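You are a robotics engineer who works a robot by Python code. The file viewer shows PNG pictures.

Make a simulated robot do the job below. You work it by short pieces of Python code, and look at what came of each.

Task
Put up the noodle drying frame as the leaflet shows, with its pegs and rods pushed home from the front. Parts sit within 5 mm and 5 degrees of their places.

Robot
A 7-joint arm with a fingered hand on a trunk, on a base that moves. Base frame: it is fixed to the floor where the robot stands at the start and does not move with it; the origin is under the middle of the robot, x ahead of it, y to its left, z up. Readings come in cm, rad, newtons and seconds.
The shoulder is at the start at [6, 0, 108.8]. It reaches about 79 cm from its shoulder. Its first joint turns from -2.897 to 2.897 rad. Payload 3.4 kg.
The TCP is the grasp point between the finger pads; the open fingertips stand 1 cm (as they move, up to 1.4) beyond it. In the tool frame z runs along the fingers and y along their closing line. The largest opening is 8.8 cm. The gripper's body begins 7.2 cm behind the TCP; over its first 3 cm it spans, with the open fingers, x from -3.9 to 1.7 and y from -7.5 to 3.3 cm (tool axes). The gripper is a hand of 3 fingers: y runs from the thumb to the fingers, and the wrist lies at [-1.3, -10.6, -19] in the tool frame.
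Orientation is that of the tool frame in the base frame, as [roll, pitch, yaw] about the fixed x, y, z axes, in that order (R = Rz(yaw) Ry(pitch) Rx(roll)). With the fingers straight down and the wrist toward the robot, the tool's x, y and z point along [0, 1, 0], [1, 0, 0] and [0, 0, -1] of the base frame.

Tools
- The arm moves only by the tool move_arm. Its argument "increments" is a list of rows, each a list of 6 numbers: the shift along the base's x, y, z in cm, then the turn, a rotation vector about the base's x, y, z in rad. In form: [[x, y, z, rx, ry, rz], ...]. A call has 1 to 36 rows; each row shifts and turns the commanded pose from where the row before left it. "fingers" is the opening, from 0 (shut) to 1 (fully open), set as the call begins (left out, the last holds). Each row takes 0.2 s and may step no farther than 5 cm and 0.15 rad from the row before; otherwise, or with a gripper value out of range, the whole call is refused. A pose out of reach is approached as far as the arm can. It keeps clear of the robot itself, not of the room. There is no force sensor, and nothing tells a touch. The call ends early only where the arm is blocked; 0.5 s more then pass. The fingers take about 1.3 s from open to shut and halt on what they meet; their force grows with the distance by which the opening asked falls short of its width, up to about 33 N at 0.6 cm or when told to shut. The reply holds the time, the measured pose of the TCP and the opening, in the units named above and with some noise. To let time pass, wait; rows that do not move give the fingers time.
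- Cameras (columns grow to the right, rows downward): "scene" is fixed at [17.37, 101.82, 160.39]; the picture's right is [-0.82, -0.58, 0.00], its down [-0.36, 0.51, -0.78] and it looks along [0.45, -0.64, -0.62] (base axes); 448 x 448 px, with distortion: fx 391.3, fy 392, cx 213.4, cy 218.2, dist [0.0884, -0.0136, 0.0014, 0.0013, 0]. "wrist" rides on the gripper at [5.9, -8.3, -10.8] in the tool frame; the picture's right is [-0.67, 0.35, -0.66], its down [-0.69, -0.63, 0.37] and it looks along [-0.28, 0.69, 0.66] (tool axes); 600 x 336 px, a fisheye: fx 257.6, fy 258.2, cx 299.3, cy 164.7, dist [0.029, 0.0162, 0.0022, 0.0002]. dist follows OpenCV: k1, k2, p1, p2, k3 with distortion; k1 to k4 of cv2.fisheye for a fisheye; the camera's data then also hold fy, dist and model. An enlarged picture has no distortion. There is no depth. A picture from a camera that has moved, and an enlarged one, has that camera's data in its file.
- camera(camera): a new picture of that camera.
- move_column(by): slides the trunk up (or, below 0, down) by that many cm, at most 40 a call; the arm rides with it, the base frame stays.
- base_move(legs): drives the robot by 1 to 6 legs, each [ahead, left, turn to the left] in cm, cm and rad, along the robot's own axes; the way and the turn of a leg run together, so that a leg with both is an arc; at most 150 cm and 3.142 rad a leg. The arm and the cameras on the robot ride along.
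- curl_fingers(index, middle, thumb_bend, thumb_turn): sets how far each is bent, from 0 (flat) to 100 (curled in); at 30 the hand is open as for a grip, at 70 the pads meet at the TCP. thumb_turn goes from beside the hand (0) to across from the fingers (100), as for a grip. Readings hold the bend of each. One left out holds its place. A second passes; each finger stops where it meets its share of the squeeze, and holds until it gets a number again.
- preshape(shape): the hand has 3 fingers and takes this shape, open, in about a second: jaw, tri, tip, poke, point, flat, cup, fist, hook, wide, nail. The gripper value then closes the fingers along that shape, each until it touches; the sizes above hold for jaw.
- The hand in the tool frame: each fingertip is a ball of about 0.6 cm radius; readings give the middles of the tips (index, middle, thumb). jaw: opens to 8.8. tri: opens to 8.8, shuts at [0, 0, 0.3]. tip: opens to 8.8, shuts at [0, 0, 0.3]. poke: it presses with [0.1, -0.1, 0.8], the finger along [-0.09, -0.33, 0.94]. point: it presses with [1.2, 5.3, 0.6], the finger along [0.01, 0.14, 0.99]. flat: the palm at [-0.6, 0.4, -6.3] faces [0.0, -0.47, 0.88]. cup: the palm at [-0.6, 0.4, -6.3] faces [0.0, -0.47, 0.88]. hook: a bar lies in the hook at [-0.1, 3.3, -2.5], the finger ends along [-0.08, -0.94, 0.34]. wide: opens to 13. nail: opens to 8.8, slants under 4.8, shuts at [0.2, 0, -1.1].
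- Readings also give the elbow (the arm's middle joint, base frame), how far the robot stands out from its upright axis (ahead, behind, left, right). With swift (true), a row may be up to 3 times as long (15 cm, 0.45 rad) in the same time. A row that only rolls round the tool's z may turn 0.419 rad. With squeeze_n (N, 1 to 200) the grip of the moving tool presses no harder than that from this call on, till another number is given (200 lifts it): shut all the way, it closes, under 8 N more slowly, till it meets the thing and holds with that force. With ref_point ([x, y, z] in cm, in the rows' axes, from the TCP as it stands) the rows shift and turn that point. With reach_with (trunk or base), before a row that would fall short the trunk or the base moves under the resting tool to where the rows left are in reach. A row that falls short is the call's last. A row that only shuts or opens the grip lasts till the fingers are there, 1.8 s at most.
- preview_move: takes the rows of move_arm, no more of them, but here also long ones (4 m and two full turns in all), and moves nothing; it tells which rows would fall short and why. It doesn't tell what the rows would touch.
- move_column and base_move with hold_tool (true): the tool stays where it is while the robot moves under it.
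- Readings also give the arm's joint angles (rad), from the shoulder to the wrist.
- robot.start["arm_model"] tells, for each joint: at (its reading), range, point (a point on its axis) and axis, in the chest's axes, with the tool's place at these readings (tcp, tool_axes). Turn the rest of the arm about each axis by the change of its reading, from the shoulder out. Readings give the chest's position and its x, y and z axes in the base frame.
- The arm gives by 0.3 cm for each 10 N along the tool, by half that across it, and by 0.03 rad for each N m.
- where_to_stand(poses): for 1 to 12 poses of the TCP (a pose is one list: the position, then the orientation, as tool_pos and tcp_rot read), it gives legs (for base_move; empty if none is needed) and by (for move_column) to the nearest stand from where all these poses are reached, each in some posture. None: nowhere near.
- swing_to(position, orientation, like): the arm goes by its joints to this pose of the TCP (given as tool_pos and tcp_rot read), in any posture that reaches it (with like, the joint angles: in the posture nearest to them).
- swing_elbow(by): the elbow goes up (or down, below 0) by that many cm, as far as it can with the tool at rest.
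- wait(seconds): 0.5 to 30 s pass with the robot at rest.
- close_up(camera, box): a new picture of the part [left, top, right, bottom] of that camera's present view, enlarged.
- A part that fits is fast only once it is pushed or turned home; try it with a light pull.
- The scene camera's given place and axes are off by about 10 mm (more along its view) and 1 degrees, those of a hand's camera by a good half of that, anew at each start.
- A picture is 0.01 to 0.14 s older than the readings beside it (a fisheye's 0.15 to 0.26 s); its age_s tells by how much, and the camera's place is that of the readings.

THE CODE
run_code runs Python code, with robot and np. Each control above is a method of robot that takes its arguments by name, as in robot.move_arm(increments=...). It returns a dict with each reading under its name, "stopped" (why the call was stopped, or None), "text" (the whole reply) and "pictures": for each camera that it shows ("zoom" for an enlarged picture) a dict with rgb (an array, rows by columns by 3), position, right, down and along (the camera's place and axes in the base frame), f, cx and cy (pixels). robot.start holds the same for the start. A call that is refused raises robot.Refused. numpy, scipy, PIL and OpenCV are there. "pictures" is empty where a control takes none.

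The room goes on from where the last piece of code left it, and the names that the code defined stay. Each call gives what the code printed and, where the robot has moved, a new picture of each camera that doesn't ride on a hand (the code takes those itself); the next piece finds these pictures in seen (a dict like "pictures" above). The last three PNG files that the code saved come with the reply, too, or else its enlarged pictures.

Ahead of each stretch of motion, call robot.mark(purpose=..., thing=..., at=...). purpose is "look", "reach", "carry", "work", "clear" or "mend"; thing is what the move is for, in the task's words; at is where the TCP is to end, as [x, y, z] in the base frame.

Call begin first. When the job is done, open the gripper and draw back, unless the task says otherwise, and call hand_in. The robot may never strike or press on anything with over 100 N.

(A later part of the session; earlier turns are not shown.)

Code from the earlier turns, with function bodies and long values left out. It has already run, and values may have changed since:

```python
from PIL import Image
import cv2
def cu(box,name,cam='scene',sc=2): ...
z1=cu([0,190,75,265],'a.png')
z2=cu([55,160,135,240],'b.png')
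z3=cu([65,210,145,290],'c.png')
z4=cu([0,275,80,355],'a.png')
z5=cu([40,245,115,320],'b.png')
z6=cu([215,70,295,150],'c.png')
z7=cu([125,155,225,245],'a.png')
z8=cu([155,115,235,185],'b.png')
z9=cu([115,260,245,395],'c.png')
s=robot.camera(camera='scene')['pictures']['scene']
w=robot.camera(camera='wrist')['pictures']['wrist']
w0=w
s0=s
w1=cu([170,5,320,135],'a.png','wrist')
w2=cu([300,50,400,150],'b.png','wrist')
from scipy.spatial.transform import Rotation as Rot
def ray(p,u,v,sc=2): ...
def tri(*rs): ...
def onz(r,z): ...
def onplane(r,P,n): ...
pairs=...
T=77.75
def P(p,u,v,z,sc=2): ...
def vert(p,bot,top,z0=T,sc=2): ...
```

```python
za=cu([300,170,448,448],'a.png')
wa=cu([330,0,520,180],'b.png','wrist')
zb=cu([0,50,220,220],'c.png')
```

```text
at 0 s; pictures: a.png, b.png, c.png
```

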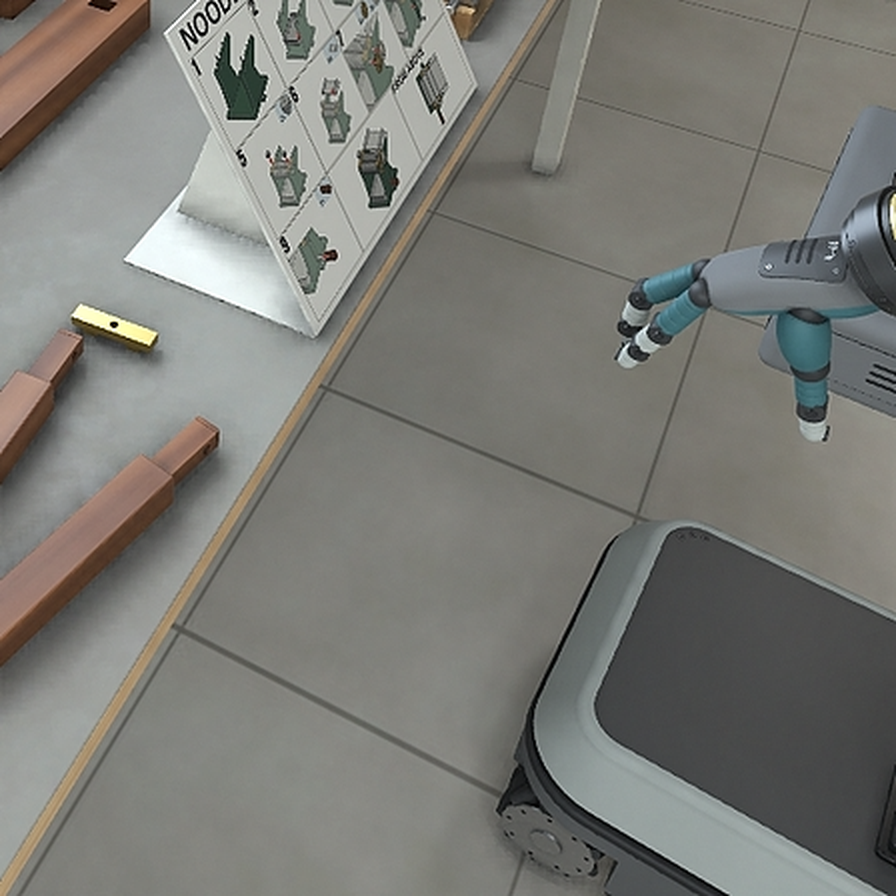

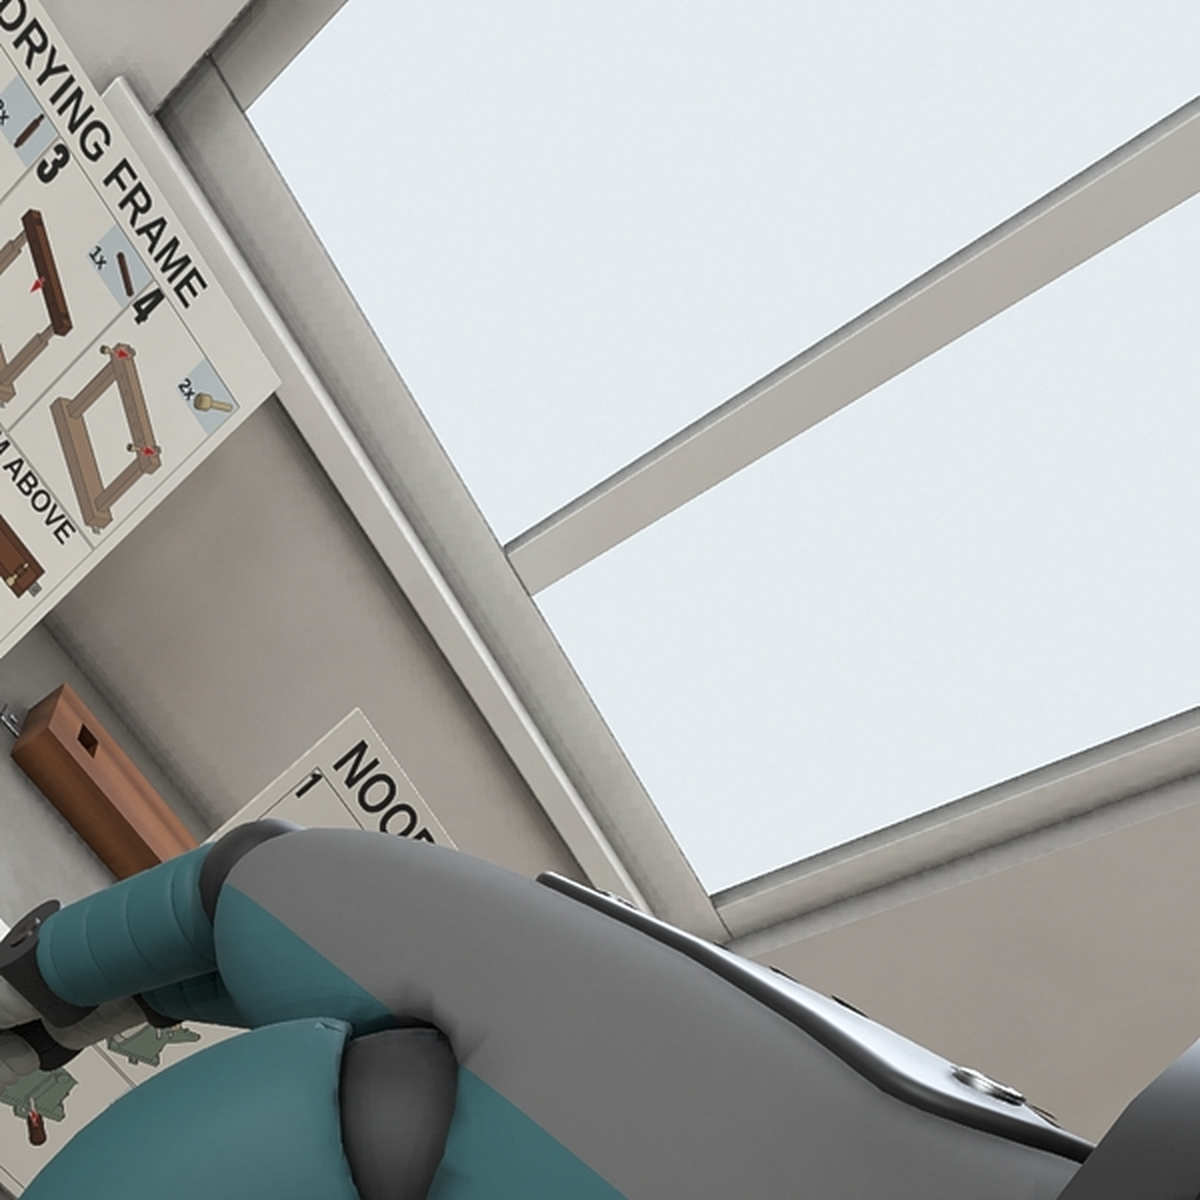

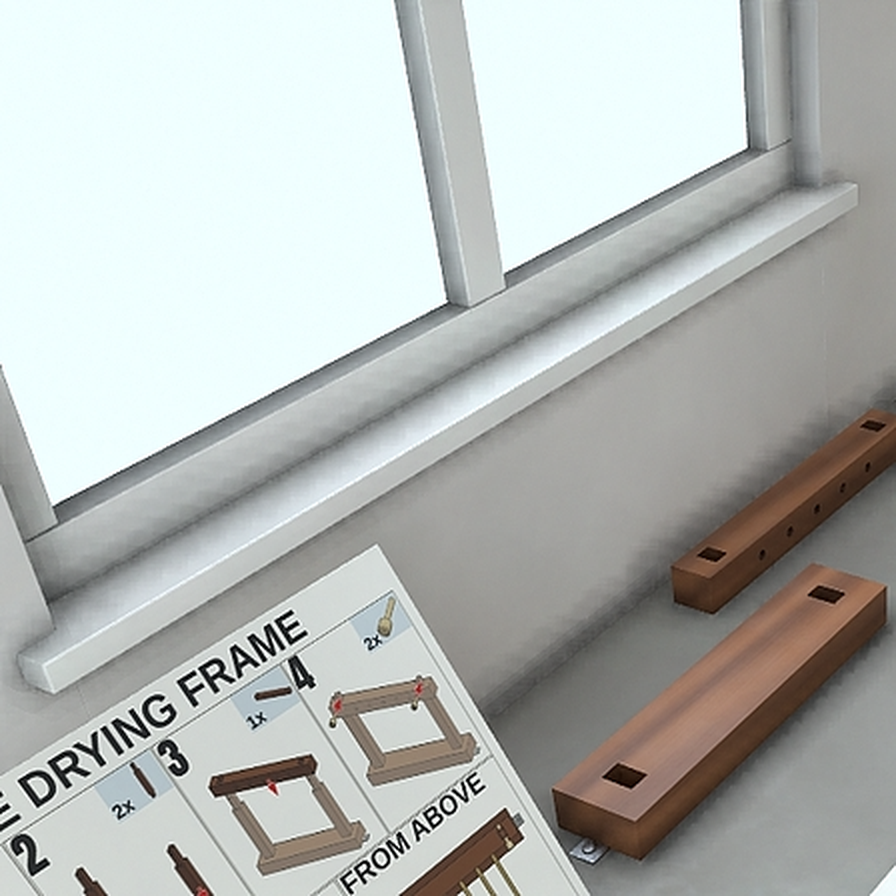

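```python
a0=np.radians(5.5)
U=np.array([np.cos(a0),np.sin(a0),0]);V=np.array([-np.sin(a0),np.cos(a0),0]);Z=np.array([0,0,1.])
RT=np.c_[U,V,Z]
def uv(p): return RT.T@np.array(p,float)
def W(u,v,z): return RT@np.array([u,v,z],float)
X,e=tri(ray(zb,43,666),ray(wa,122,76));print('sill',uv(X),e)
print('sill far',uv(onplane(ray(zb,857,184),X,U)), 'sill bottom',uv(onplane(ray(zb,53,694),X,U)),'back',uv(P(zb,20,652,X[2])))
X2,e=tri(ray(zb,467,307),ray(wa,507,555));print('mullion',uv(X2),e)
for n,p in dict(tablefront=[47.675,31.92,T],tf2=[61.937,-114.678,T],tf3=[43.46,79.5,T],back=[110.176,25.025,T],back2=[122.867,-108.668,T],mL=[90.885,30.78,81.6],mR=[93.87,0.04,81.6],barL=[106.7,0.8,81.7],barR=[109.8,-30.08,81.7],leaf1=[50.2,28.28,T],leaf2=[53.77,-14.72,T],leaftop=[65.26,30.1,104.2],fl1=[85.7,40.74,T],fl2=[82.36,83.25,T],fltop=[100.94,41.76,104],tray1=[113.46,-45.75,T],tray2=[97.2,-47.35,T],tray3=[100.36,-76.6,T],rol1=[96,-62.9,T],rol2=[79.4,-65.4,T],rol3=[80.8,-82.4,T]).items(): print(n,uv(p))
print('leg',uv(P(za,545,176,0)), uv(P(w0,225,328,0)))
print('roller leaflet far top',uv(P(s0,855,353,104.1,3)))
for z in (60,70,75,80,85,90,93): print(z,P(za,760,345,z),P(za,868,108,z))
print('rods',[uv(P(z6,*q,T+2.2)) for q in [(143,577),(211,594),(282,611),(352,629),(425,645),(370,394),(434,408),(500,423),(569,438),(637,454)]])
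print('pegs',[uv(P(z6,*q,T+3)) for q in [(499,343),(643,373)]])
print(vert(z6,(484,686),(484,678)),vert(z6,(677,440),(679,400),T+0.4))
```

```text
sill [110.59   53.537 105.187] [0.28, 0.28]
sill far [110.59  -44.409 105.611] sill bottom [110.59   53.747 102.924] back [112.731  53.572 105.187]
mullion [117.34    6.289 109.259] [0.02, 0.02]
tablefront [50.515 27.204 77.75 ]
tf2 [  50.66  -120.086   77.75 ]
tf3 [50.88  74.969 77.75 ]
back [112.067  14.35   77.75 ]
back2 [ 111.886 -119.944   77.75 ]
mL [93.417 21.927 81.6  ]
mR [93.442 -8.957 81.6  ]
barL [106.285  -9.43   81.7  ]
barR [106.411 -40.465  81.7  ]
leaf1 [52.679 23.338 77.75 ]
leaf2 [ 52.112 -19.806  77.75 ]
leaftop [ 67.845  23.707 104.2  ]
fl1 [89.21  32.338 77.75 ]
fl2 [89.96  74.973 77.75 ]
fltop [104.478  31.893 104.   ]
tray1 [108.553 -56.414  77.75 ]
tray2 [ 92.214 -56.448  77.75 ]
tray3 [ 92.556 -85.866  77.75 ]
rol1 [ 89.529 -71.812  77.75 ]
rol2 [ 72.766 -72.709  77.75 ]
rol3 [ 72.53  -89.765  77.75 ]
leg [  54.886 -109.782    0.   ] [54.917 72.098  0.   ]
roller leaflet far top [ 68.093 -20.627 104.1  ]
60 [ 18.306 -13.176  60.   ] [ 18.136 -64.678  60.   ]
70 [18.213 -1.721 70.   ] [ 18.06  -48.093  70.   ]
75 [18.166  4.006 75.   ] [ 18.022 -39.8    75.   ]
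80 [18.12   9.734 80.   ] [ 17.984 -31.508  80.   ]
85 [18.073 15.461 85.   ] [ 17.946 -23.215  85.   ]
90 [18.027 21.189 90.   ] [ 17.907 -14.923  90.   ]
93 [17.999 24.625 93.   ] [17.884 -9.947 93.   ]
rods [array([107.222, -54.447,  79.95 ]), array([103.974, -54.406,  79.95 ]), array([100.663, -54.427,  79.95 ]), array([ 97.391, -54.343,  79.95 ]), array([ 94.138, -54.489,  79.95 ]), array([107.31 , -76.586,  79.95 ]), array([104.101, -76.592,  79.95 ]), array([100.807, -76.541,  79.95 ]), array([ 97.439, -76.558,  79.95 ]), array([ 94.111, -76.452,  79.95 ])]
pegs [array([103.902, -83.092,  80.75 ]), array([ 96.751, -83.15 ,  80.75 ])]
(array([ 97.2  , -47.351,  77.75 ]), array([ 97.211, -47.345,  78.109]), [0.01, 0.01]) (array([102.133, -73.288,  78.15 ]), array([102.176, -73.267,  80.048]), [0.05, 0.05])
at 0 s; pictures: none, as the robot has not moved
```

```python
from scipy.optimize import least_squares
AM=robot.start['arm_model']
q0=np.array(AM['at']);PT=np.array(AM['point']);AX=np.array(AM['axis']);AX/=np.linalg.norm(AX,axis=1)[:,None];RNG=np.array(AM['range'])
R0=Rot.from_matrix(np.array(AM['tool_axes']).T).as_matrix();p0=np.array(AM['tcp'])
def fk(q):
    R=np.eye(3);t=np.zeros(3);pts=[]
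    for i in range(7):
        pts.append(R@PT[i]+t)
        Ri=Rot.from_rotvec(AX[i]*(q[i]-q0[i])).as_matrix()
        t=R@(PT[i]-Ri@PT[i])+t;R=R@Ri
    return R@p0+t,R@R0,np.array(pts)
def ik(p,R,stand,qi,wreg=0.05):
    # p,R in table frame; stand=(u,v,heading rel table,chest z)
    Rc=Rot.from_euler('z',stand[2]).as_matrix();c=np.array([stand[0],stand[1],stand[3]])
    pl=Rc.T@(np.array(p)-c);Rl=Rc.T@R
    def f(q):
        pp,RR,_=fk(q)
        return np.r_[pp-pl,20*Rot.from_matrix(RR@Rl.T).as_rotvec(),wreg*(q-qi)]
    s=least_squares(f,np.clip(qi,RNG[:,0]+1e-3,RNG[:,1]-1e-3),bounds=(RNG[:,0],RNG[:,1]))
    pts=fk(s.x)[2]@Rc.T+c
    return s.x,np.linalg.norm(s.fun[:6]),pts
RD=np.array([[0,1,0],[1,0,0],[0,0,-1.]]).T   # top-down, wrist toward robot (table frame)
def Rx(a):return Rot.from_euler('x',a,degrees=True).as_matrix()
def Ry(a):return Rot.from_euler('y',a,degrees=True).as_matrix()
def Rz(a):return Rot.from_euler('z',a,degrees=True).as_matrix()
print(fk(np.zeros(7)))
best=0
for q4 in np.linspace(0.035,1,12):
    q=q0.copy();q[3]=q4;pts=fk(q)[2];print(round(q4,2),np.linalg.norm(pts[5]-pts[1]).round(2),end='; ')
print()
def show(n,p,R,st,qi):
    q,e,pts=ik(p,R,st,qi);print(n,'err',round(e,2),q.round(2),'elbow',pts[3].round(0),'wrist',pts[5].round(0));return q
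for st in [(29,20,0,108.8),(29,10,0,108.8),(29,28,0,108.8)]:
    print(st)
    q=show('pre',[55,60,98],Rx(20)@RD,st,q0)
    q=show('A',[58.4,52,79.8],Rz(-12)@Rx(45)@RD,st,q)
    q=show('up',[65,45,110],Rx(0)@RD,st,q)
    q=show('mR+',[93.4,-9,112],Rx(-45)@RD,st,q)
    q=show('mR',[93.4,-9,96],Rx(-45)@RD,st,q)
    q=show('mL',[93.4,22,96],Rx(-45)@RD,st,q)
```

```text
(array([ 9.131,  1.026, 78.667]), array([[ 0.   , -0.798,  0.602],
       [ 1.   , -0.001, -0.001],
       [ 0.001,  0.602,  0.798]]), array([[  6.08 ,  -0.12 , -15.32 ],
       [  6.092,  -0.146,   0.03 ],
       [  6.104,  -0.152,   7.844],
       [  9.54 ,  -0.173,  26.069],
       [  6.125,  -0.189,  36.014],
       [  6.147,  -0.21 ,  57.135],
       [  6.151,  -0.225,  64.133]]))
0.04 57.22; 0.12 57.42; 0.21 57.51; 0.3 57.49; 0.39 57.37; 0.47 57.13; 0.56 56.78; 0.65 56.33; 0.74 55.77; 0.82 55.1; 0.91 54.33; 1.0 53.45; 
(29, 20, 0, 108.8)
pre err 0.0 [-1.77  0.22 -0.51  2.11 -0.94  0.53  2.17] elbow [ 35.  29. 134.] wrist [ 44.  52. 115.]
A err 0.0 [-2.16  1.27 -0.8   2.38  0.34 -0.63  2.14] elbow [ 23.  42. 114.] wrist [45. 40. 92.]
up err 0.0 [-2.59  0.48 -1.97  2.01  0.06  0.81  0.67] elbow [ 28.  28. 133.] wrist [ 54.  44. 129.]
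mR+ err 0.0 [-2.51 -0.75 -2.57  1.01 -1.13  0.75 -0.07] elbow [ 52.  10. 126.] wrist [ 83.   4. 126.]
mR err 0.0 [-2.46 -0.94 -2.57  1.25 -1.7   0.6   0.52] elbow [ 54.   7. 122.] wrist [ 83.   4. 110.]
mL err 0.0 [-2.86 -1.11 -2.13  1.28 -1.95  1.33  0.79] elbow [ 59.  16. 119.] wrist [ 83.  35. 110.]
(29, 10, 0, 108.8)
pre err 0.0 [-1.69  0.55 -0.43  1.65 -0.62  0.62  1.94] elbow [ 35.  26. 129.] wrist [ 44.  52. 115.]
A err 0.0 [-2.19  1.36 -0.91  2.04  0.28 -0.3   2.22] elbow [ 22.  33. 112.] wrist [45. 40. 92.]
up err 0.0 [-2.05  0.41 -1.24  1.65 -0.14  0.94  0.98] elbow [ 33.  22. 132.] wrist [ 54.  44. 129.]
mR+ err 0.0 [-0.37  0.71 -0.84  1.19 -0.04  0.58 -0.35] elbow [ 53.  14. 127.] wrist [ 83.   4. 126.]
mR err 0.0 [-0.44  0.98 -0.88  1.4   0.03  0.23 -0.18] elbow [ 57.  17. 121.] wrist [ 83.   4. 110.]
mL err 0.0 [-0.92  1.23 -1.    0.97 -0.02  0.87  0.33] elbow [ 53.  28. 116.] wrist [ 83.  35. 110.]
(29, 28, 0, 108.8)
pre err 0.0 [-1.65 -0.07 -0.44  2.42 -1.2   0.55  2.32] elbow [ 36.  29. 135.] wrist [ 44.  52. 115.]
A err 0.38 [-1.84  1.16 -0.59  2.57  0.39 -1.01  1.9 ] elbow [ 30.  52. 117.] wrist [45. 40. 92.]
up err 0.0 [-1.13 -0.38 -0.36  2.21 -0.73  0.92  1.11] elbow [ 33.  21. 134.] wrist [ 54.  44. 129.]
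mR+ err 0.0 [ 0.48  0.9   0.02  0.65 -0.4   0.68 -0.56] elbow [ 55.  18. 122.] wrist [ 83.   4. 126.]
mR err 0.0 [ 0.34  1.02 -0.25  0.99 -0.42  0.25 -0.29] elbow [ 57.  19. 120.] wrist [ 83.   4. 110.]
mL err 0.0 [-0.63  0.92 -0.75  1.4  -0.54  0.46  0.44] elbow [ 54.  39. 123.] wrist [ 83.  35. 110.]
at 0 s; pictures: none, as the robot has not moved
```

```python
wb=cu([235,85,285,135],'a.png','wrist')
wc=cu([175,8,235,58],'b.png','wrist')
zc=cu([118,325,185,392],'c.png')
```

```text
at 0 s; pictures: a.png, b.png, c.png
```

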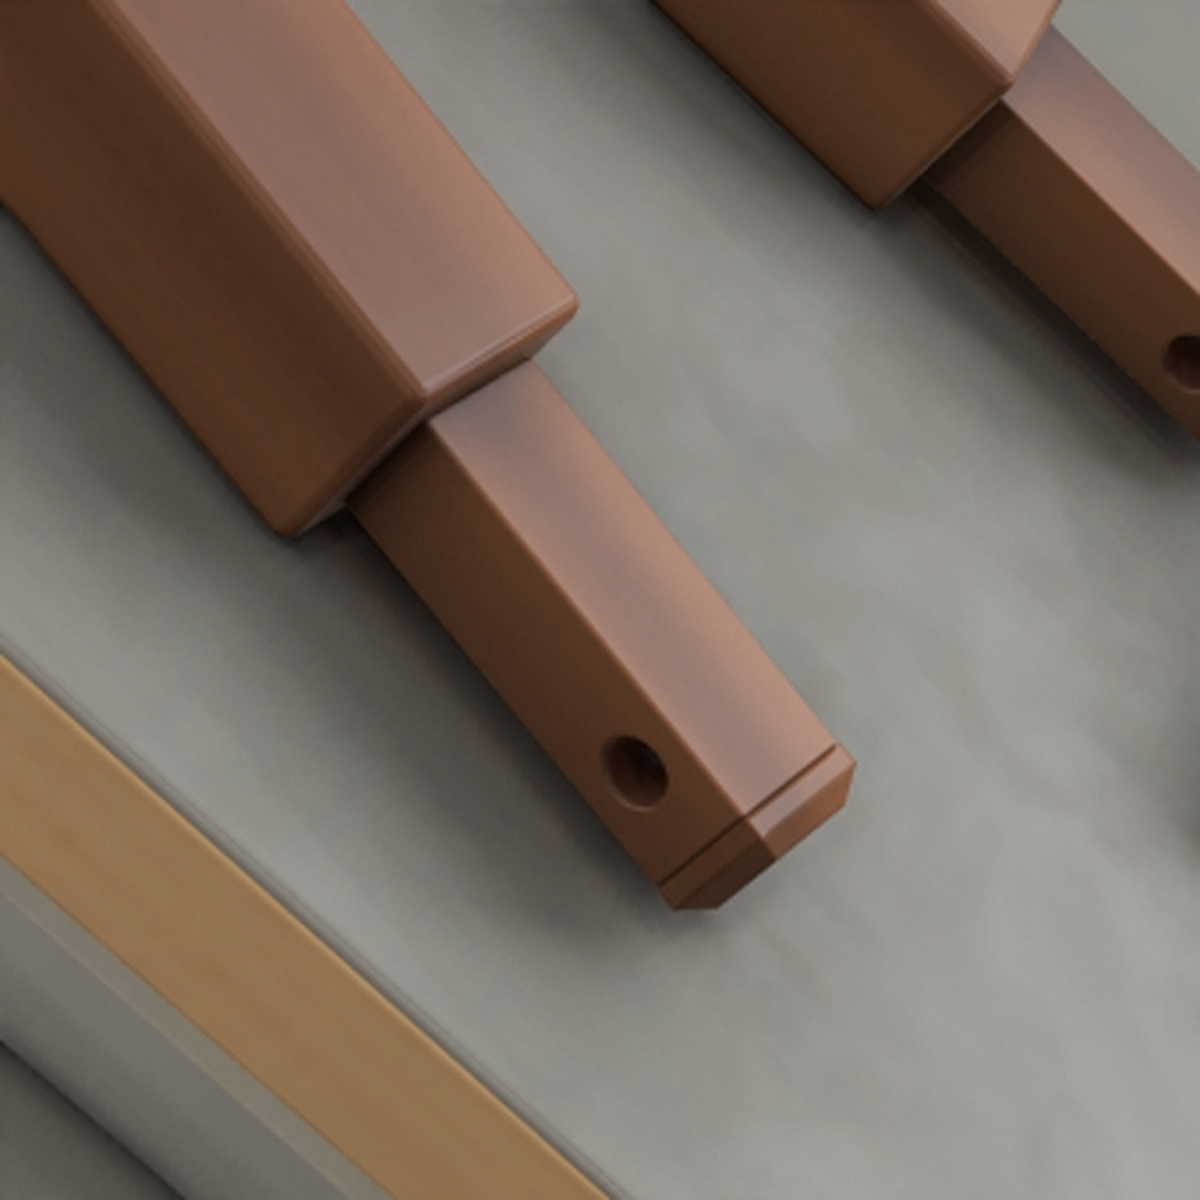

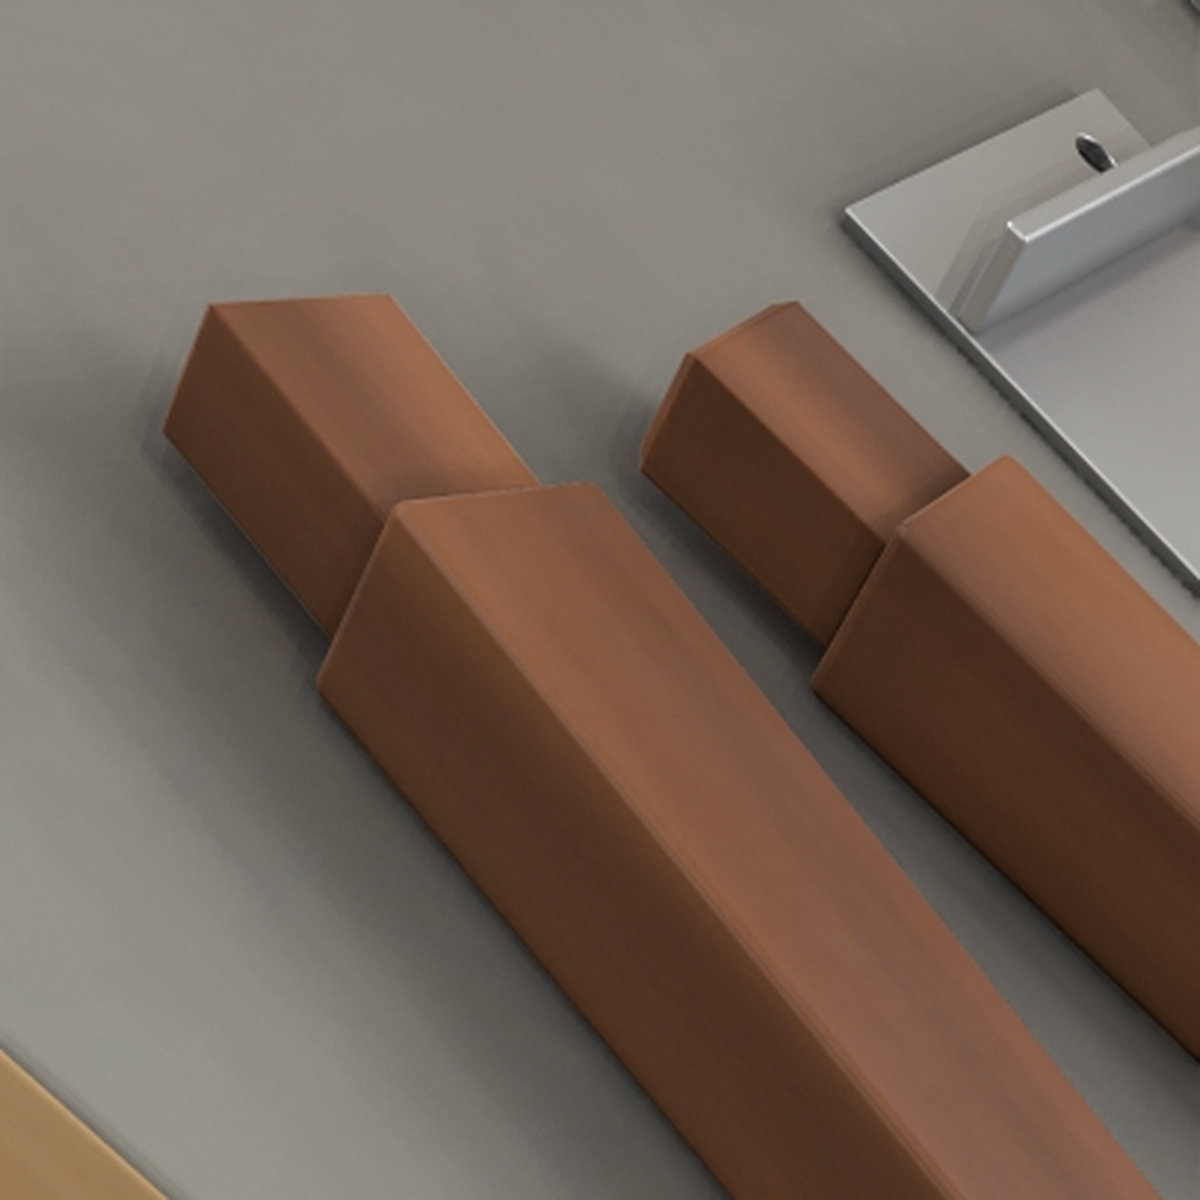

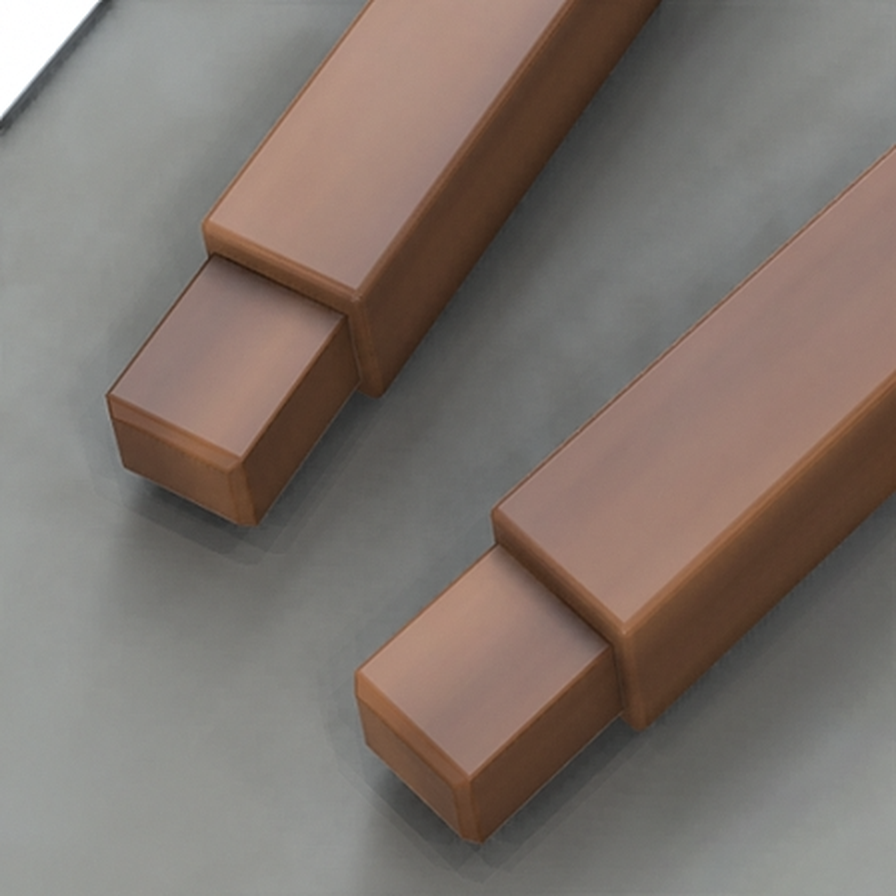

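```python
import time
lib='''
from scipy.spatial import ConvexHull
from scipy.ndimage import map_coordinates, gaussian_filter
CAL={'scene':np.zeros(6),'wrist':np.zeros(6)}
def rv(v): return Rot.from_rotvec(v).as_matrix()
def campose(p,cal=None,d=None):
    """camera pose in TABLE frame"""
    c=CAL[p['cam']] if cal is None else cal
    if '_R' not in p:
        p['_R']=RT.T@Rot.from_matrix(np.c_[p['right'],p['down'],p['along']]).as_matrix();p['_o']=RT.T@np.array(p['position'],float)
    R=p['_R'];o=p['_o']+R@c[:3];R=R@rv(c[3:])
    if d is None: d=p.get('d')
    if d is not None: o=o+d[:3];R=rv(d[3:])@R
    return o,R
def proj(p,X,cal=None,d=None):
    o,R=campose(p,cal,d);Y=(np.atleast_2d(X)-o)@R
    x=Y[:,0]/Y[:,2];y=Y[:,1]/Y[:,2]
    if 'model' in p:
        k=p['dist']
        if p['model']=='fisheye':
            r=np.hypot(Y[:,0],Y[:,1])+1e-12;t=np.arctan2(r,Y[:,2]);td=t*(1+k[0]*t**2+k[1]*t**4+k[2]*t**6+k[3]*t**8)
            x=Y[:,0]/r*td;y=Y[:,1]/r*td
        else:
            r2=x*x+y*y;g=1+k[0]*r2+k[1]*r2*r2+k[4]*r2**3
            x,y=x*g+2*k[2]*x*y+k[3]*(r2+2*x*x),y*g+k[2]*(r2+2*y*y)+2*k[3]*x*y
        return np.c_[p['cx']+p['f']*x,p['cy']+p['fy']*y]
    return np.c_[p['cx']+p['f']*x,p['cy']+p['f']*y]
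def tray_(p,u,v,sc=2):
    q=dict(p);q['right']=np.array([1.,0,0]);q['down']=np.array([0,1.,0]);q['along']=np.array([0,0,1.])
    _,d=ray(q,u,v,sc);o,R=campose(p);return o,R@d
def shot(cam):
    r=robot.camera(camera=cam);p=r['pictures'][cam];p['cam']=cam;return p
def zoom(cam,box,raw=None):
    r=robot.close_up(camera=cam,box=[float(b) for b in box]);p=r['pictures']['zoom'];p['cam']=cam;return p
def zoomat(raw,X,pad=8,mn=40):
    q=proj(raw,np.array(X,float));H,Wd=raw['rgb'].shape[:2]
    lo=q.min(0)-pad;hi=q.max(0)+pad;c=(lo+hi)/2;h=np.maximum((hi-lo)/2,mn/2)
    lo=np.clip(c-h,0,[Wd-8,H-8]);hi=np.clip(c+h,lo+8,[Wd,H])
    return zoom(raw['cam'],[round(lo[0]),round(lo[1]),round(hi[0]),round(hi[1])])
def save(p,name,sc=2,segs=None,pts=None,dots=None):
    im=np.array(Image.fromarray(p['rgb']).resize((int(p['rgb'].shape[1]*sc),int(p['rgb'].shape[0]*sc)),Image.LANCZOS))
    f=lambda q:tuple(int(round(t*16)) for t in np.clip((np.array(q)+0.5)*sc-0.5,-9000,9000))
    if segs is not None:
        for a,b in segs:
            q=proj(p,np.linspace(a,b,8))
            for i in range(7): cv2.line(im,f(q[i]),f(q[i+1]),(0,255,0),1,cv2.LINE_AA,4)
    if pts is not None and len(pts):
        for q in proj(p,np.array(pts)): cv2.circle(im,f(q),20,(0,255,255),-1,cv2.LINE_AA,4)
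    if dots is not None:
        for q in dots: cv2.circle(im,f(q),14,(255,0,0),-1,cv2.LINE_AA,4)
    Image.fromarray(im).save(name)
def boxv(x0,x1,y0,y1,z0,z1): return np.array([[x,y,z] for x in(x0,x1) for y in(y0,y1) for z in(z0,z1)],float)
BE=[(0,1),(2,3),(4,5),(6,7),(0,2),(1,3),(4,6),(5,7),(0,4),(1,5),(2,6),(3,7)]
def boxe(*a):
    v=boxv(*a);return [(v[i],v[j]) for i,j in BE]
def rect(cx,cy,hx,hy,z):
    v=[np.array([cx+sx*hx,cy+sy*hy,z]) for sx,sy in((-1,-1),(1,-1),(1,1),(-1,1))];return [(v[i],v[(i+1)%4]) for i in range(4)]
def circ(c,e1,e2,r,n=16):
    v=[np.array(c)+r*(np.cos(t)*np.array(e1)+np.sin(t)*np.array(e2)) for t in np.arange(n)*2*np.pi/n];return [(v[i],v[(i+1)%n]) for i in range(n)]
def xf(R,t,E): return np.array(E)@R.T+t
def hidden(o,X,solids):
    h=np.zeros(len(X),bool);D=o-X;L=np.linalg.norm(D,axis=1);D=D/L[:,None]
    for S in solids:
        eq=ConvexHull(S).equations;num=-(X@eq[:,:3].T+eq[:,3]+0.02);den=D@eq[:,:3].T
        with np.errstate(divide='ignore',invalid='ignore'): t=num/den
        t0=np.where(den<0,t,-1e9).max(1);t1=np.where(den>0,t,1e9).min(1)
        h|=(t1>np.maximum(t0,0))&(t0<L)
    return h
def match(p,E,solids,rad,step=5,thr=2.0,cal=None,d=None,mask=None):
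    """E: (n,2,3) segments. returns idx,t,pixel,normal"""
    if '_g' not in p: p['_g']=gaussian_filter(p['rgb'].astype(float),(0.8,0.8,0))
    G=p['_g'];H,Wd=G.shape[:2];o,R=campose(p,cal,d)
    a=proj(p,E[:,0],cal,d);b=proj(p,E[:,1],cal,d);L=np.minimum(np.linalg.norm(b-a,axis=1),3000)
    I=[];Tt=[]
    for i in range(len(E)):
        if ((E[i]-o)@R[:,2]).min()<1: continue
        n=max(1,int(L[i]/step));tt=(np.arange(n)+0.5)/n
        if L[i]>24: tt=tt[(tt*L[i]>3)&((1-tt)*L[i]>3)]
        I+= [i]*len(tt);Tt+=list(tt)
    I=np.array(I,int);Tt=np.array(Tt);X=E[I,0]*(1-Tt[:,None])+E[I,1]*Tt[:,None]
    q=proj(p,X,cal,d);tn=proj(p,X+1e-3*(E[I,1]-E[I,0]),cal,d)-q;tn/=np.linalg.norm(tn,axis=1)[:,None]+1e-12;nn=np.c_[-tn[:,1],tn[:,0]]
    ok=(q[:,0]>3)&(q[:,0]<Wd-4)&(q[:,1]>3)&(q[:,1]<H-4)&~hidden(o,X,solids)
    if mask is not None: ok&=mask(p,q,X)
    I,Tt,q,tn,nn=I[ok],Tt[ok],q[ok],tn[ok],nn[ok]
    if len(I)==0: return I,Tt,q,nn
    s=np.arange(-rad-1,rad+1.01,0.5);prof=0
    for k in(-1.5,0,1.5):
        Q=q[:,None]+nn[:,None]*s[None,:,None]+k*tn[:,None]
        prof=prof+np.stack([map_coordinates(G[...,c],[Q[...,1],Q[...,0]],order=1,mode='nearest') for c in range(3)],-1)/3
    g=np.linalg.norm(prof[:,2:]-prof[:,:-2],axis=-1);s=s[1:-1]
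    pk=np.zeros_like(g,bool);pk[:,1:-1]=(g[:,1:-1]>=g[:,:-2])&(g[:,1:-1]>g[:,2:])
    sc=np.where(pk,g*np.exp(-0.5*(s/rad)**2),0);j=sc.argmax(1);r=np.arange(len(j));ok=(sc[r,j]>0)&(g[r,j]>thr)
    j=np.clip(j,1,len(s)-2);den=g[r,j-1]-2*g[r,j]+g[r,j+1];off=s[j]+0.5*np.clip(0.5*(g[r,j-1]-g[r,j+1])/np.where(abs(den)<1e-9,-1,den),-1,1)
    return I[ok],Tt[ok],(q+nn*off[:,None])[ok],nn[ok]
def eres(p,E,m,cal=None,d=None):
    I,Tt,q,nn=m
    if len(I)==0: return np.zeros(0)
    X=E[I,0]*(1-Tt[:,None])+E[I,1]*Tt[:,None];return ((proj(p,X,cal,d)-q)*nn).sum(1)
def vispts(p,E,solids,n=None):
    a=proj(p,E[:,0]);b=proj(p,E[:,1]);X=np.vstack([np.linspace(E[i,0],E[i,1],int(min(np.linalg.norm(a[i]-b[i]),2000)/5)+2) for i in range(len(E))])
    o,R=campose(p);return X[~hidden(o,X,solids)&((X-o)@R[:,2]>1)]
'''
open('lib.py','w').write(lib);exec(lib)
for p in (z1,z2,z3,z4,z5,z6,z7,z8,z9,za,zb,zc,s0): p['cam']='scene'
for p in (w0,w1,w2,wa,wb,wc): p['cam']='wrist'
# post model: local x = hole axis, z = along post (0 at lower shoulder)
def post(D):
    hb,L,bx,by,bl,tx,ty,tl,hz,hr=D
    e=0.045
    E=boxe(-hb+e,hb-e,-hb+e,hb-e,e,L-e)
    E+=boxe(-bx,bx,-by,by,-bl+0.22,0)[:4]+rect(0,0,bx,by,-bl+0.22)+rect(0,0,bx-0.22,by-0.22,-bl)
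    E+=boxe(-tx,tx,-ty,ty,L,L+tl-0.22)[:4]+rect(0,0,tx,ty,L+tl-0.22)+rect(0,0,tx-0.22,ty-0.22,L+tl)
    E+=circ([-tx,0,L+hz],[0,1,0],[0,0,1],hr,12)
    S=[boxv(-hb+e,hb-e,-hb+e,hb-e,e,L-e),np.r_[boxv(-bx,bx,-by,by,-bl+0.22,0),boxv(-bx+.22,bx-.22,-by+.22,by-.22,-bl,-1)],np.r_[boxv(-tx,tx,-ty,ty,L,L+tl-0.22),boxv(-tx+.22,tx-.22,-ty+.22,ty-.22,L+1,L+tl)]]
    return np.array(E),S
def basem(D):
    hw,hl,h,ms,mx,my=D
    return np.array(boxe(-hw,hw,-hl,hl,0,h)+rect(0,ms,mx,my,h)+rect(0,-ms,mx,my,h)),[boxv(-hw,hw,-hl,hl,0,h)]
def barm(D):
    hw,hl,h,ms,mx,my,sp,hz,hr=D
    E=boxe(-hw,hw,-hl,hl,0,h)+rect(0,ms,mx,my,h)+rect(0,-ms,mx,my,h)
    for k in range(-2,3): E+=circ([-hw,k*sp,hz],[0,1,0],[0,0,1],hr,12)
    return np.array(E),[boxv(-hw,hw,-hl,hl,0,h)]
def place(M,R,t): return xf(R,t,M[0]),[xf(R,t,s) for s in M[1]]
# hand-picked corners -> first solve
def unpack(x):
    return dict(cs=x[0:6],cw=x[6:12],T=x[12],A=x[13:16],B=x[16:19],base=x[19:22],bar=x[22:25],PD=x[25:35],BD=x[35:41],RD=x[41:50])
def poses(g):
    lie=Rx(90)
    return dict(A=(Rz(g['A'][2])@lie,np.r_[g['A'][:2],g['T']+g['PD'][0]]),B=(Rz(g['B'][2])@lie,np.r_[g['B'][:2],g['T']+g['PD'][0]]),base=(Rz(g['base'][2]),np.r_[g['base'][:2],g['T']]),bar=(Rz(g['bar'][2]),np.r_[g['bar'][:2],g['T']]))
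x0=np.r_[np.zeros(12),77.8,60.5,64.7,-12,68.0,62.3,3.6,93.4,6.5,0,106.35,-25,0, 1.65,20,1.4,1.0,3.5,1.05,0.9,6.3,4.55,0.4, 4.05,19.5,4,15.5,1.45,1.05, 2.2,19.1,4,15.5,1.1,0.95,4.7,2,0.5]
def picks(g):
    hb,L,bx,by,bl,tx,ty,tl,hz,hr=g['PD'];h=hb-0.05;hw,hl,H,ms,mx,my=g['BD'];rw,rl,rh,rs,rx,ry,sp,rz,rr=g['RD']
    o=[]
    for ob,pt,obs in [('A',(-h,h,L),[(z9,752,372),(w1,711,897)]),('A',(h,h,L),[(z9,686,322),(w1,769,860)]),('A',(-h,h,0),[(z9,346,750),(w1,232,299)]),('A',(h,h,0),[(z9,279,690),(w1,322,290)]),('A',(-tx,0,L+hz),[(z9,818,312),(w1,790,1035),(wb,634,773)]),
      ('A',(-h,-h,0),[(zc,642,728),(wc,319,685)]),('A',(-h,-h,L),[(wb,285,538)]),('A',(-bx,by,-bl+.22),[(zc,469,776),(wc,212,305)]),('A',(bx,by,-bl+.22),[(zc,357,675),(wc,389,295)]),('A',(-bx,-by,-bl+.22),[(zc,482,842),(wc,164,428)]),
      ('A',(-tx,ty,L+tl-.22),[(wb,760,834)]),('A',(tx,ty,L+tl-.22),[(wb,853,764)]),('A',(-tx,-ty,L+tl-.22),[(wb,673,908)]),
      ('B',(-h,h,L),[(z9,501,179),(w1,932,777)]),('B',(h,h,L),[(z9,431,152),(w1,957,734)]),('B',(-h,h,0),[(z9,213,580),(w1,459,311)]),('B',(h,h,0),[(z9,135,545),(w1,506,278)]),('B',(-tx,0,L+hz),[(z9,547,122),(w1,1001,881)]),('B',(-bx,by,-bl+.22),[(zc,242,458),(wc,694,358)]),('B',(bx,by,-bl+.22),[(zc,107,397),(wc,797,302)]),
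      ('base',(-hw,hl,H),[(z7,290,680),(w2,456,483)]),('base',(hw,hl,H),[(z7,107,611),(w2,501,362)]),('base',(-hw,hl,0),[(z7,301,766),(w2,354,556)]),('base',(hw,-hl,H),[(z7,670,124)]),('base',(-hw,-hl,H),[(z7,832,172)]),('base',(-hw,-hl,0),[(z7,831,252)]),
      ('base',(-mx,ms+my,H),[(z7,282,610),(w2,534,514)]),('base',(mx,ms+my,H),[(z7,216,586),(w2,550,471)]),('base',(mx,ms-my,H),[(z7,249,556),(w2,591,520)]),('base',(-mx,ms-my,H),[(z7,314,580),(w2,580,566)]),('base',(mx,-ms+my,H),[(z7,659,193)]),('base',(-mx,-ms-my,H),[(z7,742,189)]),
      ('bar',(-rw,rl,rh),[(z8,229,641)]),('bar',(rw,rl,rh),[(z8,122,608)]),('bar',(rw,-rl,rh),[(z8,666,183)]),('bar',(-rw,-rl,rh),[(z8,759,208)]),('bar',(-rw,rl,0),[(z8,236,739)]),('bar',(-rw,-rl,0),[(z8,758,299)]),
      ('bar',(rx,rs+ry,rh),[(z8,191,581)]),('bar',(-rx,rs-ry,rh),[(z8,274,573)]),('bar',(rx,-rs+ry,rh),[(z8,631,234)]),('bar',(-rx,-rs-ry,rh),[(z8,702,227)]),('bar',(-rw,2*sp,rz),[(z8,367,577)]),('bar',(-rw,0,rz),[(z8,515,455)]),('bar',(-rw,-2*sp,rz),[(z8,651,342)])]:
        for ob_ in obs: o.append((ob,np.array(pt),ob_))
    return o
PRI=np.r_[0.8,0.8,1.2,.015,.015,.015,.45,.45,.6,.008,.008,.008]
def f(x):
    g=unpack(x);ps=poses(g);r=[]
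    for ob,pt,(p,u,v) in picks(g):
        R,t=ps[ob];r+=list((proj(p,R@pt+t,g['cs'] if p['cam']=='scene' else g['cw'])[0]-((np.array([u,v])+.5)/2-.5)))
    return np.r_[np.array(r)/0.8,x[:12]/PRI,(x[12:]-x0[12:])/20]
sol=least_squares(f,x0,loss='soft_l1');x1=sol.x;g=unpack(x1)
for k in g: print(k,g[k])
print(np.abs(sol.fun[:-50]).mean(),np.abs(sol.fun[:-50]).max())
CAL['scene']=g['cs'];CAL['wrist']=g['cw']
```

```text
cs [ 0.208 -0.253 -0.209 -0.006 -0.001  0.008]
cw [-0.077 -0.035  0.111 -0.001  0.006 -0.007]
T 77.58061140038063
A [ 60.817  64.589 -12.628]
B [68.425 62.161  2.731]
base [92.846  7.119 -0.61 ]
bar [105.553 -24.233  -0.516]
PD [ 1.603 20.104  1.386  0.981  3.435  1.058  0.914  6.325  4.605  0.4  ]
BD [ 4.027 19.254  4.015 15.235  1.448  1.024]
RD [ 2.198 18.812  4.01  15.252  1.097  0.942  5.087  2.018  0.5  ]
0.5984784028574494 2.7532732370329427
at 0 s; pictures: none, as the robot has not moved
```

```python
lib2='''
from scipy.spatial.transform import Slerp
ST={}
def upd(r):
    ST['r']=r;ST['p']=uv(r['tool_pos']);ST['R']=RT.T@Rot.from_euler('xyz',r['tcp_rot']).as_matrix();ST['q']=np.array(r['joint angles'])
    b=r['robot x, y, heading'];ST['base']=np.r_[uv([b[0],b[1],0])[:2],b[2]-a0]
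    return r
def rep(r=None):
    r=r or ST['r'];s='t=%.1f stop=%s tcp=%s w=%.2f q=%s elbow=%s base=%s chestz=%.1f'%(r['time_s'],r['stopped'],ST['p'].round(2),r['grip_width'],ST['q'].round(2),uv(r['elbow']).round(0),ST['base'].round(3),r['chest position'][2])
    if 'cp' in ST: s+=' err=%s rot=%s'%((ST['p']-ST['cp']).round(2),np.degrees(Rot.from_matrix(ST['R']@ST['cR'].T).as_rotvec()).round(2))
    print(s)
def sync(): ST['cp']=ST['p'].copy();ST['cR']=ST['R'].copy()
def mark(purpose,thing,p): robot.mark(purpose=purpose,thing=thing,at=[round(float(t),1) for t in W(*p)])
def drive(u,v,h=None,**kw):
    b=ST['base'];h=b[2] if h is None else h;th=h-b[2]
    d=Rot.from_euler('z',-b[2]).as_matrix()[:2,:2]@(np.array([u,v])-b[:2])
    if abs(th)>1e-4: d=np.linalg.solve(np.array([[np.sin(th),np.cos(th)-1],[1-np.cos(th),np.sin(th)]])/th,d)
    r=upd(robot.base_move(legs=[[float(d[0]),float(d[1]),float(th)]],**kw));sync();rep();return r
def path(wps,v=4.0,w=0.13,blend=0.35,ease=True,p=None,R=None):
    """wps: list of (p,R) in table frame -> list of poses, one per row"""
    Ps=[ST['cp'] if p is None else p]+[np.array(a,float) for a,_ in wps];Rs=[ST['cR'] if R is None else R]
    for _,b in wps: Rs.append(Rs[-1] if b is None else b)
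    Ps=np.array(Ps);Ro=Rot.from_matrix(np.array(Rs))
    c=[max(np.linalg.norm(Ps[i+1]-Ps[i])/v,(Ro[i+1]*Ro[i].inv()).magnitude()/w,1e-3) for i in range(len(wps))];S=np.r_[0,np.cumsum(c)]
    sl=Slerp(S,Ro);lin=lambda s:np.array([np.interp(s,S,Ps[:,k]) for k in range(3)])
    def at(s):
        for i in range(1,len(S)-1):
            h=min(blend*min(c[i-1],c[i]),2.0)
            if abs(s-S[i])<h:
                t=(s-S[i]+h)/(2*h);wt=np.array([(1-t)**2,2*t*(1-t),t*t]);ss=[S[i]-h,S[i],S[i]+h]
                return sum(a*lin(b) for a,b in zip(wt,ss)),sl(ss).mean(wt+1e-12).as_matrix()
        s=min(s,S[-1]);return lin(s),sl(s).as_matrix()
    n=int(np.ceil(S[-1]-1e-6))
    if ease and S[-1]>1.5:
        n=int(np.ceil(S[-1]+1.1));ws=np.ones(n);ws[0]=0.55;ws[-1]=0.35
    else: ws=np.ones(max(n,1))
    return [at(s) for s in np.cumsum(ws)/ws.sum()*S[-1]]
def torows(ps):
    p,R=ST['cp'],ST['cR'];rows=[]
    for a,b in ps:
        rows.append([float(t) for t in np.r_[RT@(a-p),RT@Rot.from_matrix(b@R.T).as_rotvec()]]);p,R=a,b
    return rows
def prev(wps,**kw):
    r=robot.preview_move(increments=torows(path(wps,**kw))[:36]);print(r['text']);return r
def run(ps,**kw):
    while ps:
        now,ps=ps[:36],ps[36:]
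        r=upd(robot.move_arm(increments=torows(now),**kw));ST['cp'],ST['cR']=now[-1];rep()
        if r['stopped']: print(r['text']);sync();break
    return r
def go(wps,v=4.0,w=0.13,blend=0.35,ease=True,**kw): return run(path(wps,v,w,blend,ease),**kw)
def grip(f,n=1,**kw): return run([(ST['cp'],ST['cR'])]*n,fingers=f,**kw)
'''
open('lib2.py','w').write(lib2);exec(lib2)
upd(robot.start);sync()
ps=poses(g);RA,tA=ps['A']
print([uv(np.zeros(3))+onz(tray_(s0,*q,3),g['T']) for q in [(510,1340),(808,850),(1147,302)]])
GA=tA+RA@np.array([0,0.6,13.0]);RGA=Rz(g['A'][2])@Rx(45)@RD
print(GA)
mark('reach','post',GA)
r=drive(28.5,11,np.radians(-0.6))
print(r['text'])
```

```text
[array([50.968, 75.342, 77.581]), array([50.273, 27.717, 77.581]), array([  49.43 , -116.316,   77.581])]
[57.975 51.904 79.783]
t=2.3 stop=None tcp=[ 47.34  54.39 105.  ] w=8.77 q=[-1.8   0.35 -0.34  1.61 -0.57  1.2   1.7 ] elbow=[ 33.  23. 132.] base=[28.41  11.259 -0.013] chestz=108.8 err=[0. 0. 0.] rot=[0. 0. 0.]
time_s: 2.3
tool_pos: [41.91, 58.68, 105.0]
tcp_rot: [3.141, 0.001, 1.658]
grip_width: 8.77
shape: jaw
bend: [30.0, 30.0, 30.0, 97.0]
fingertips: [[0.46, 4.89, 0.13], [-0.9, 4.95, 0.34], [0.06, -5.04, 0.07]]
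joint angles: [-1.801, 0.351, -0.339, 1.611, -0.572, 1.199, 1.698]
elbow: [30.58, 26.33, 132.0]
trunk travel left (down, up): [-56.1, 2.9]
robot x, y, heading: [27.2, 13.93, 0.083]
stands out: [27.1, 26.8, 51.0, 26.5]
chest position: [27.17, 13.9, 108.77]
chest axes: [[0.9962, 0.0871, 0.0007], [-0.0871, 0.9962, -0.0014], [-0.0009, 0.0013, 1.0]]
at 2 s; pictures: scene
```

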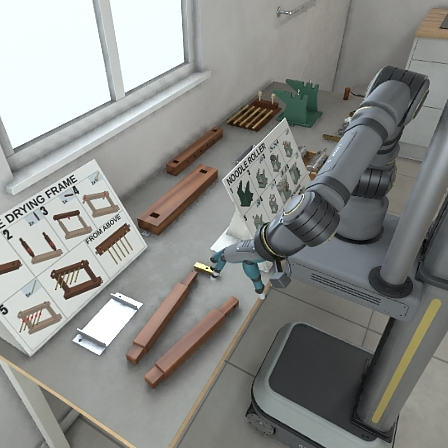

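```python
s1=shot('scene');zz=zoom('scene',[230,50,448,448]);save(zz,'a.png',2.5)
wA=shot('wrist');save(wA,'b.png')
for i in range(3):
    r=robot.camera(camera='wrist');print(r.get('tool_pos'),r['pictures']['wrist']['position'],r['pictures']['wrist']['along'],r.get('time_s'))
PRE=GA-RGA[:,2]*7
prev([(PRE,RGA),(GA,RGA)])
```

```text
None [ 33.02  63.7  115.81] [ 0.717 -0.226 -0.66 ] None
None [ 33.02  63.7  115.81] [ 0.717 -0.226 -0.66 ] None
None [ 33.02  63.7  115.81] [ 0.717 -0.226 -0.66 ] None
every row is in reach
fingertips at the last pose, as now bent (base frame): [[57.7, 56.9, 80.1], [57.7, 56.0, 79.0], [47.8, 57.7, 79.8]]
at 2 s; pictures: scene, a.png, b.png
```

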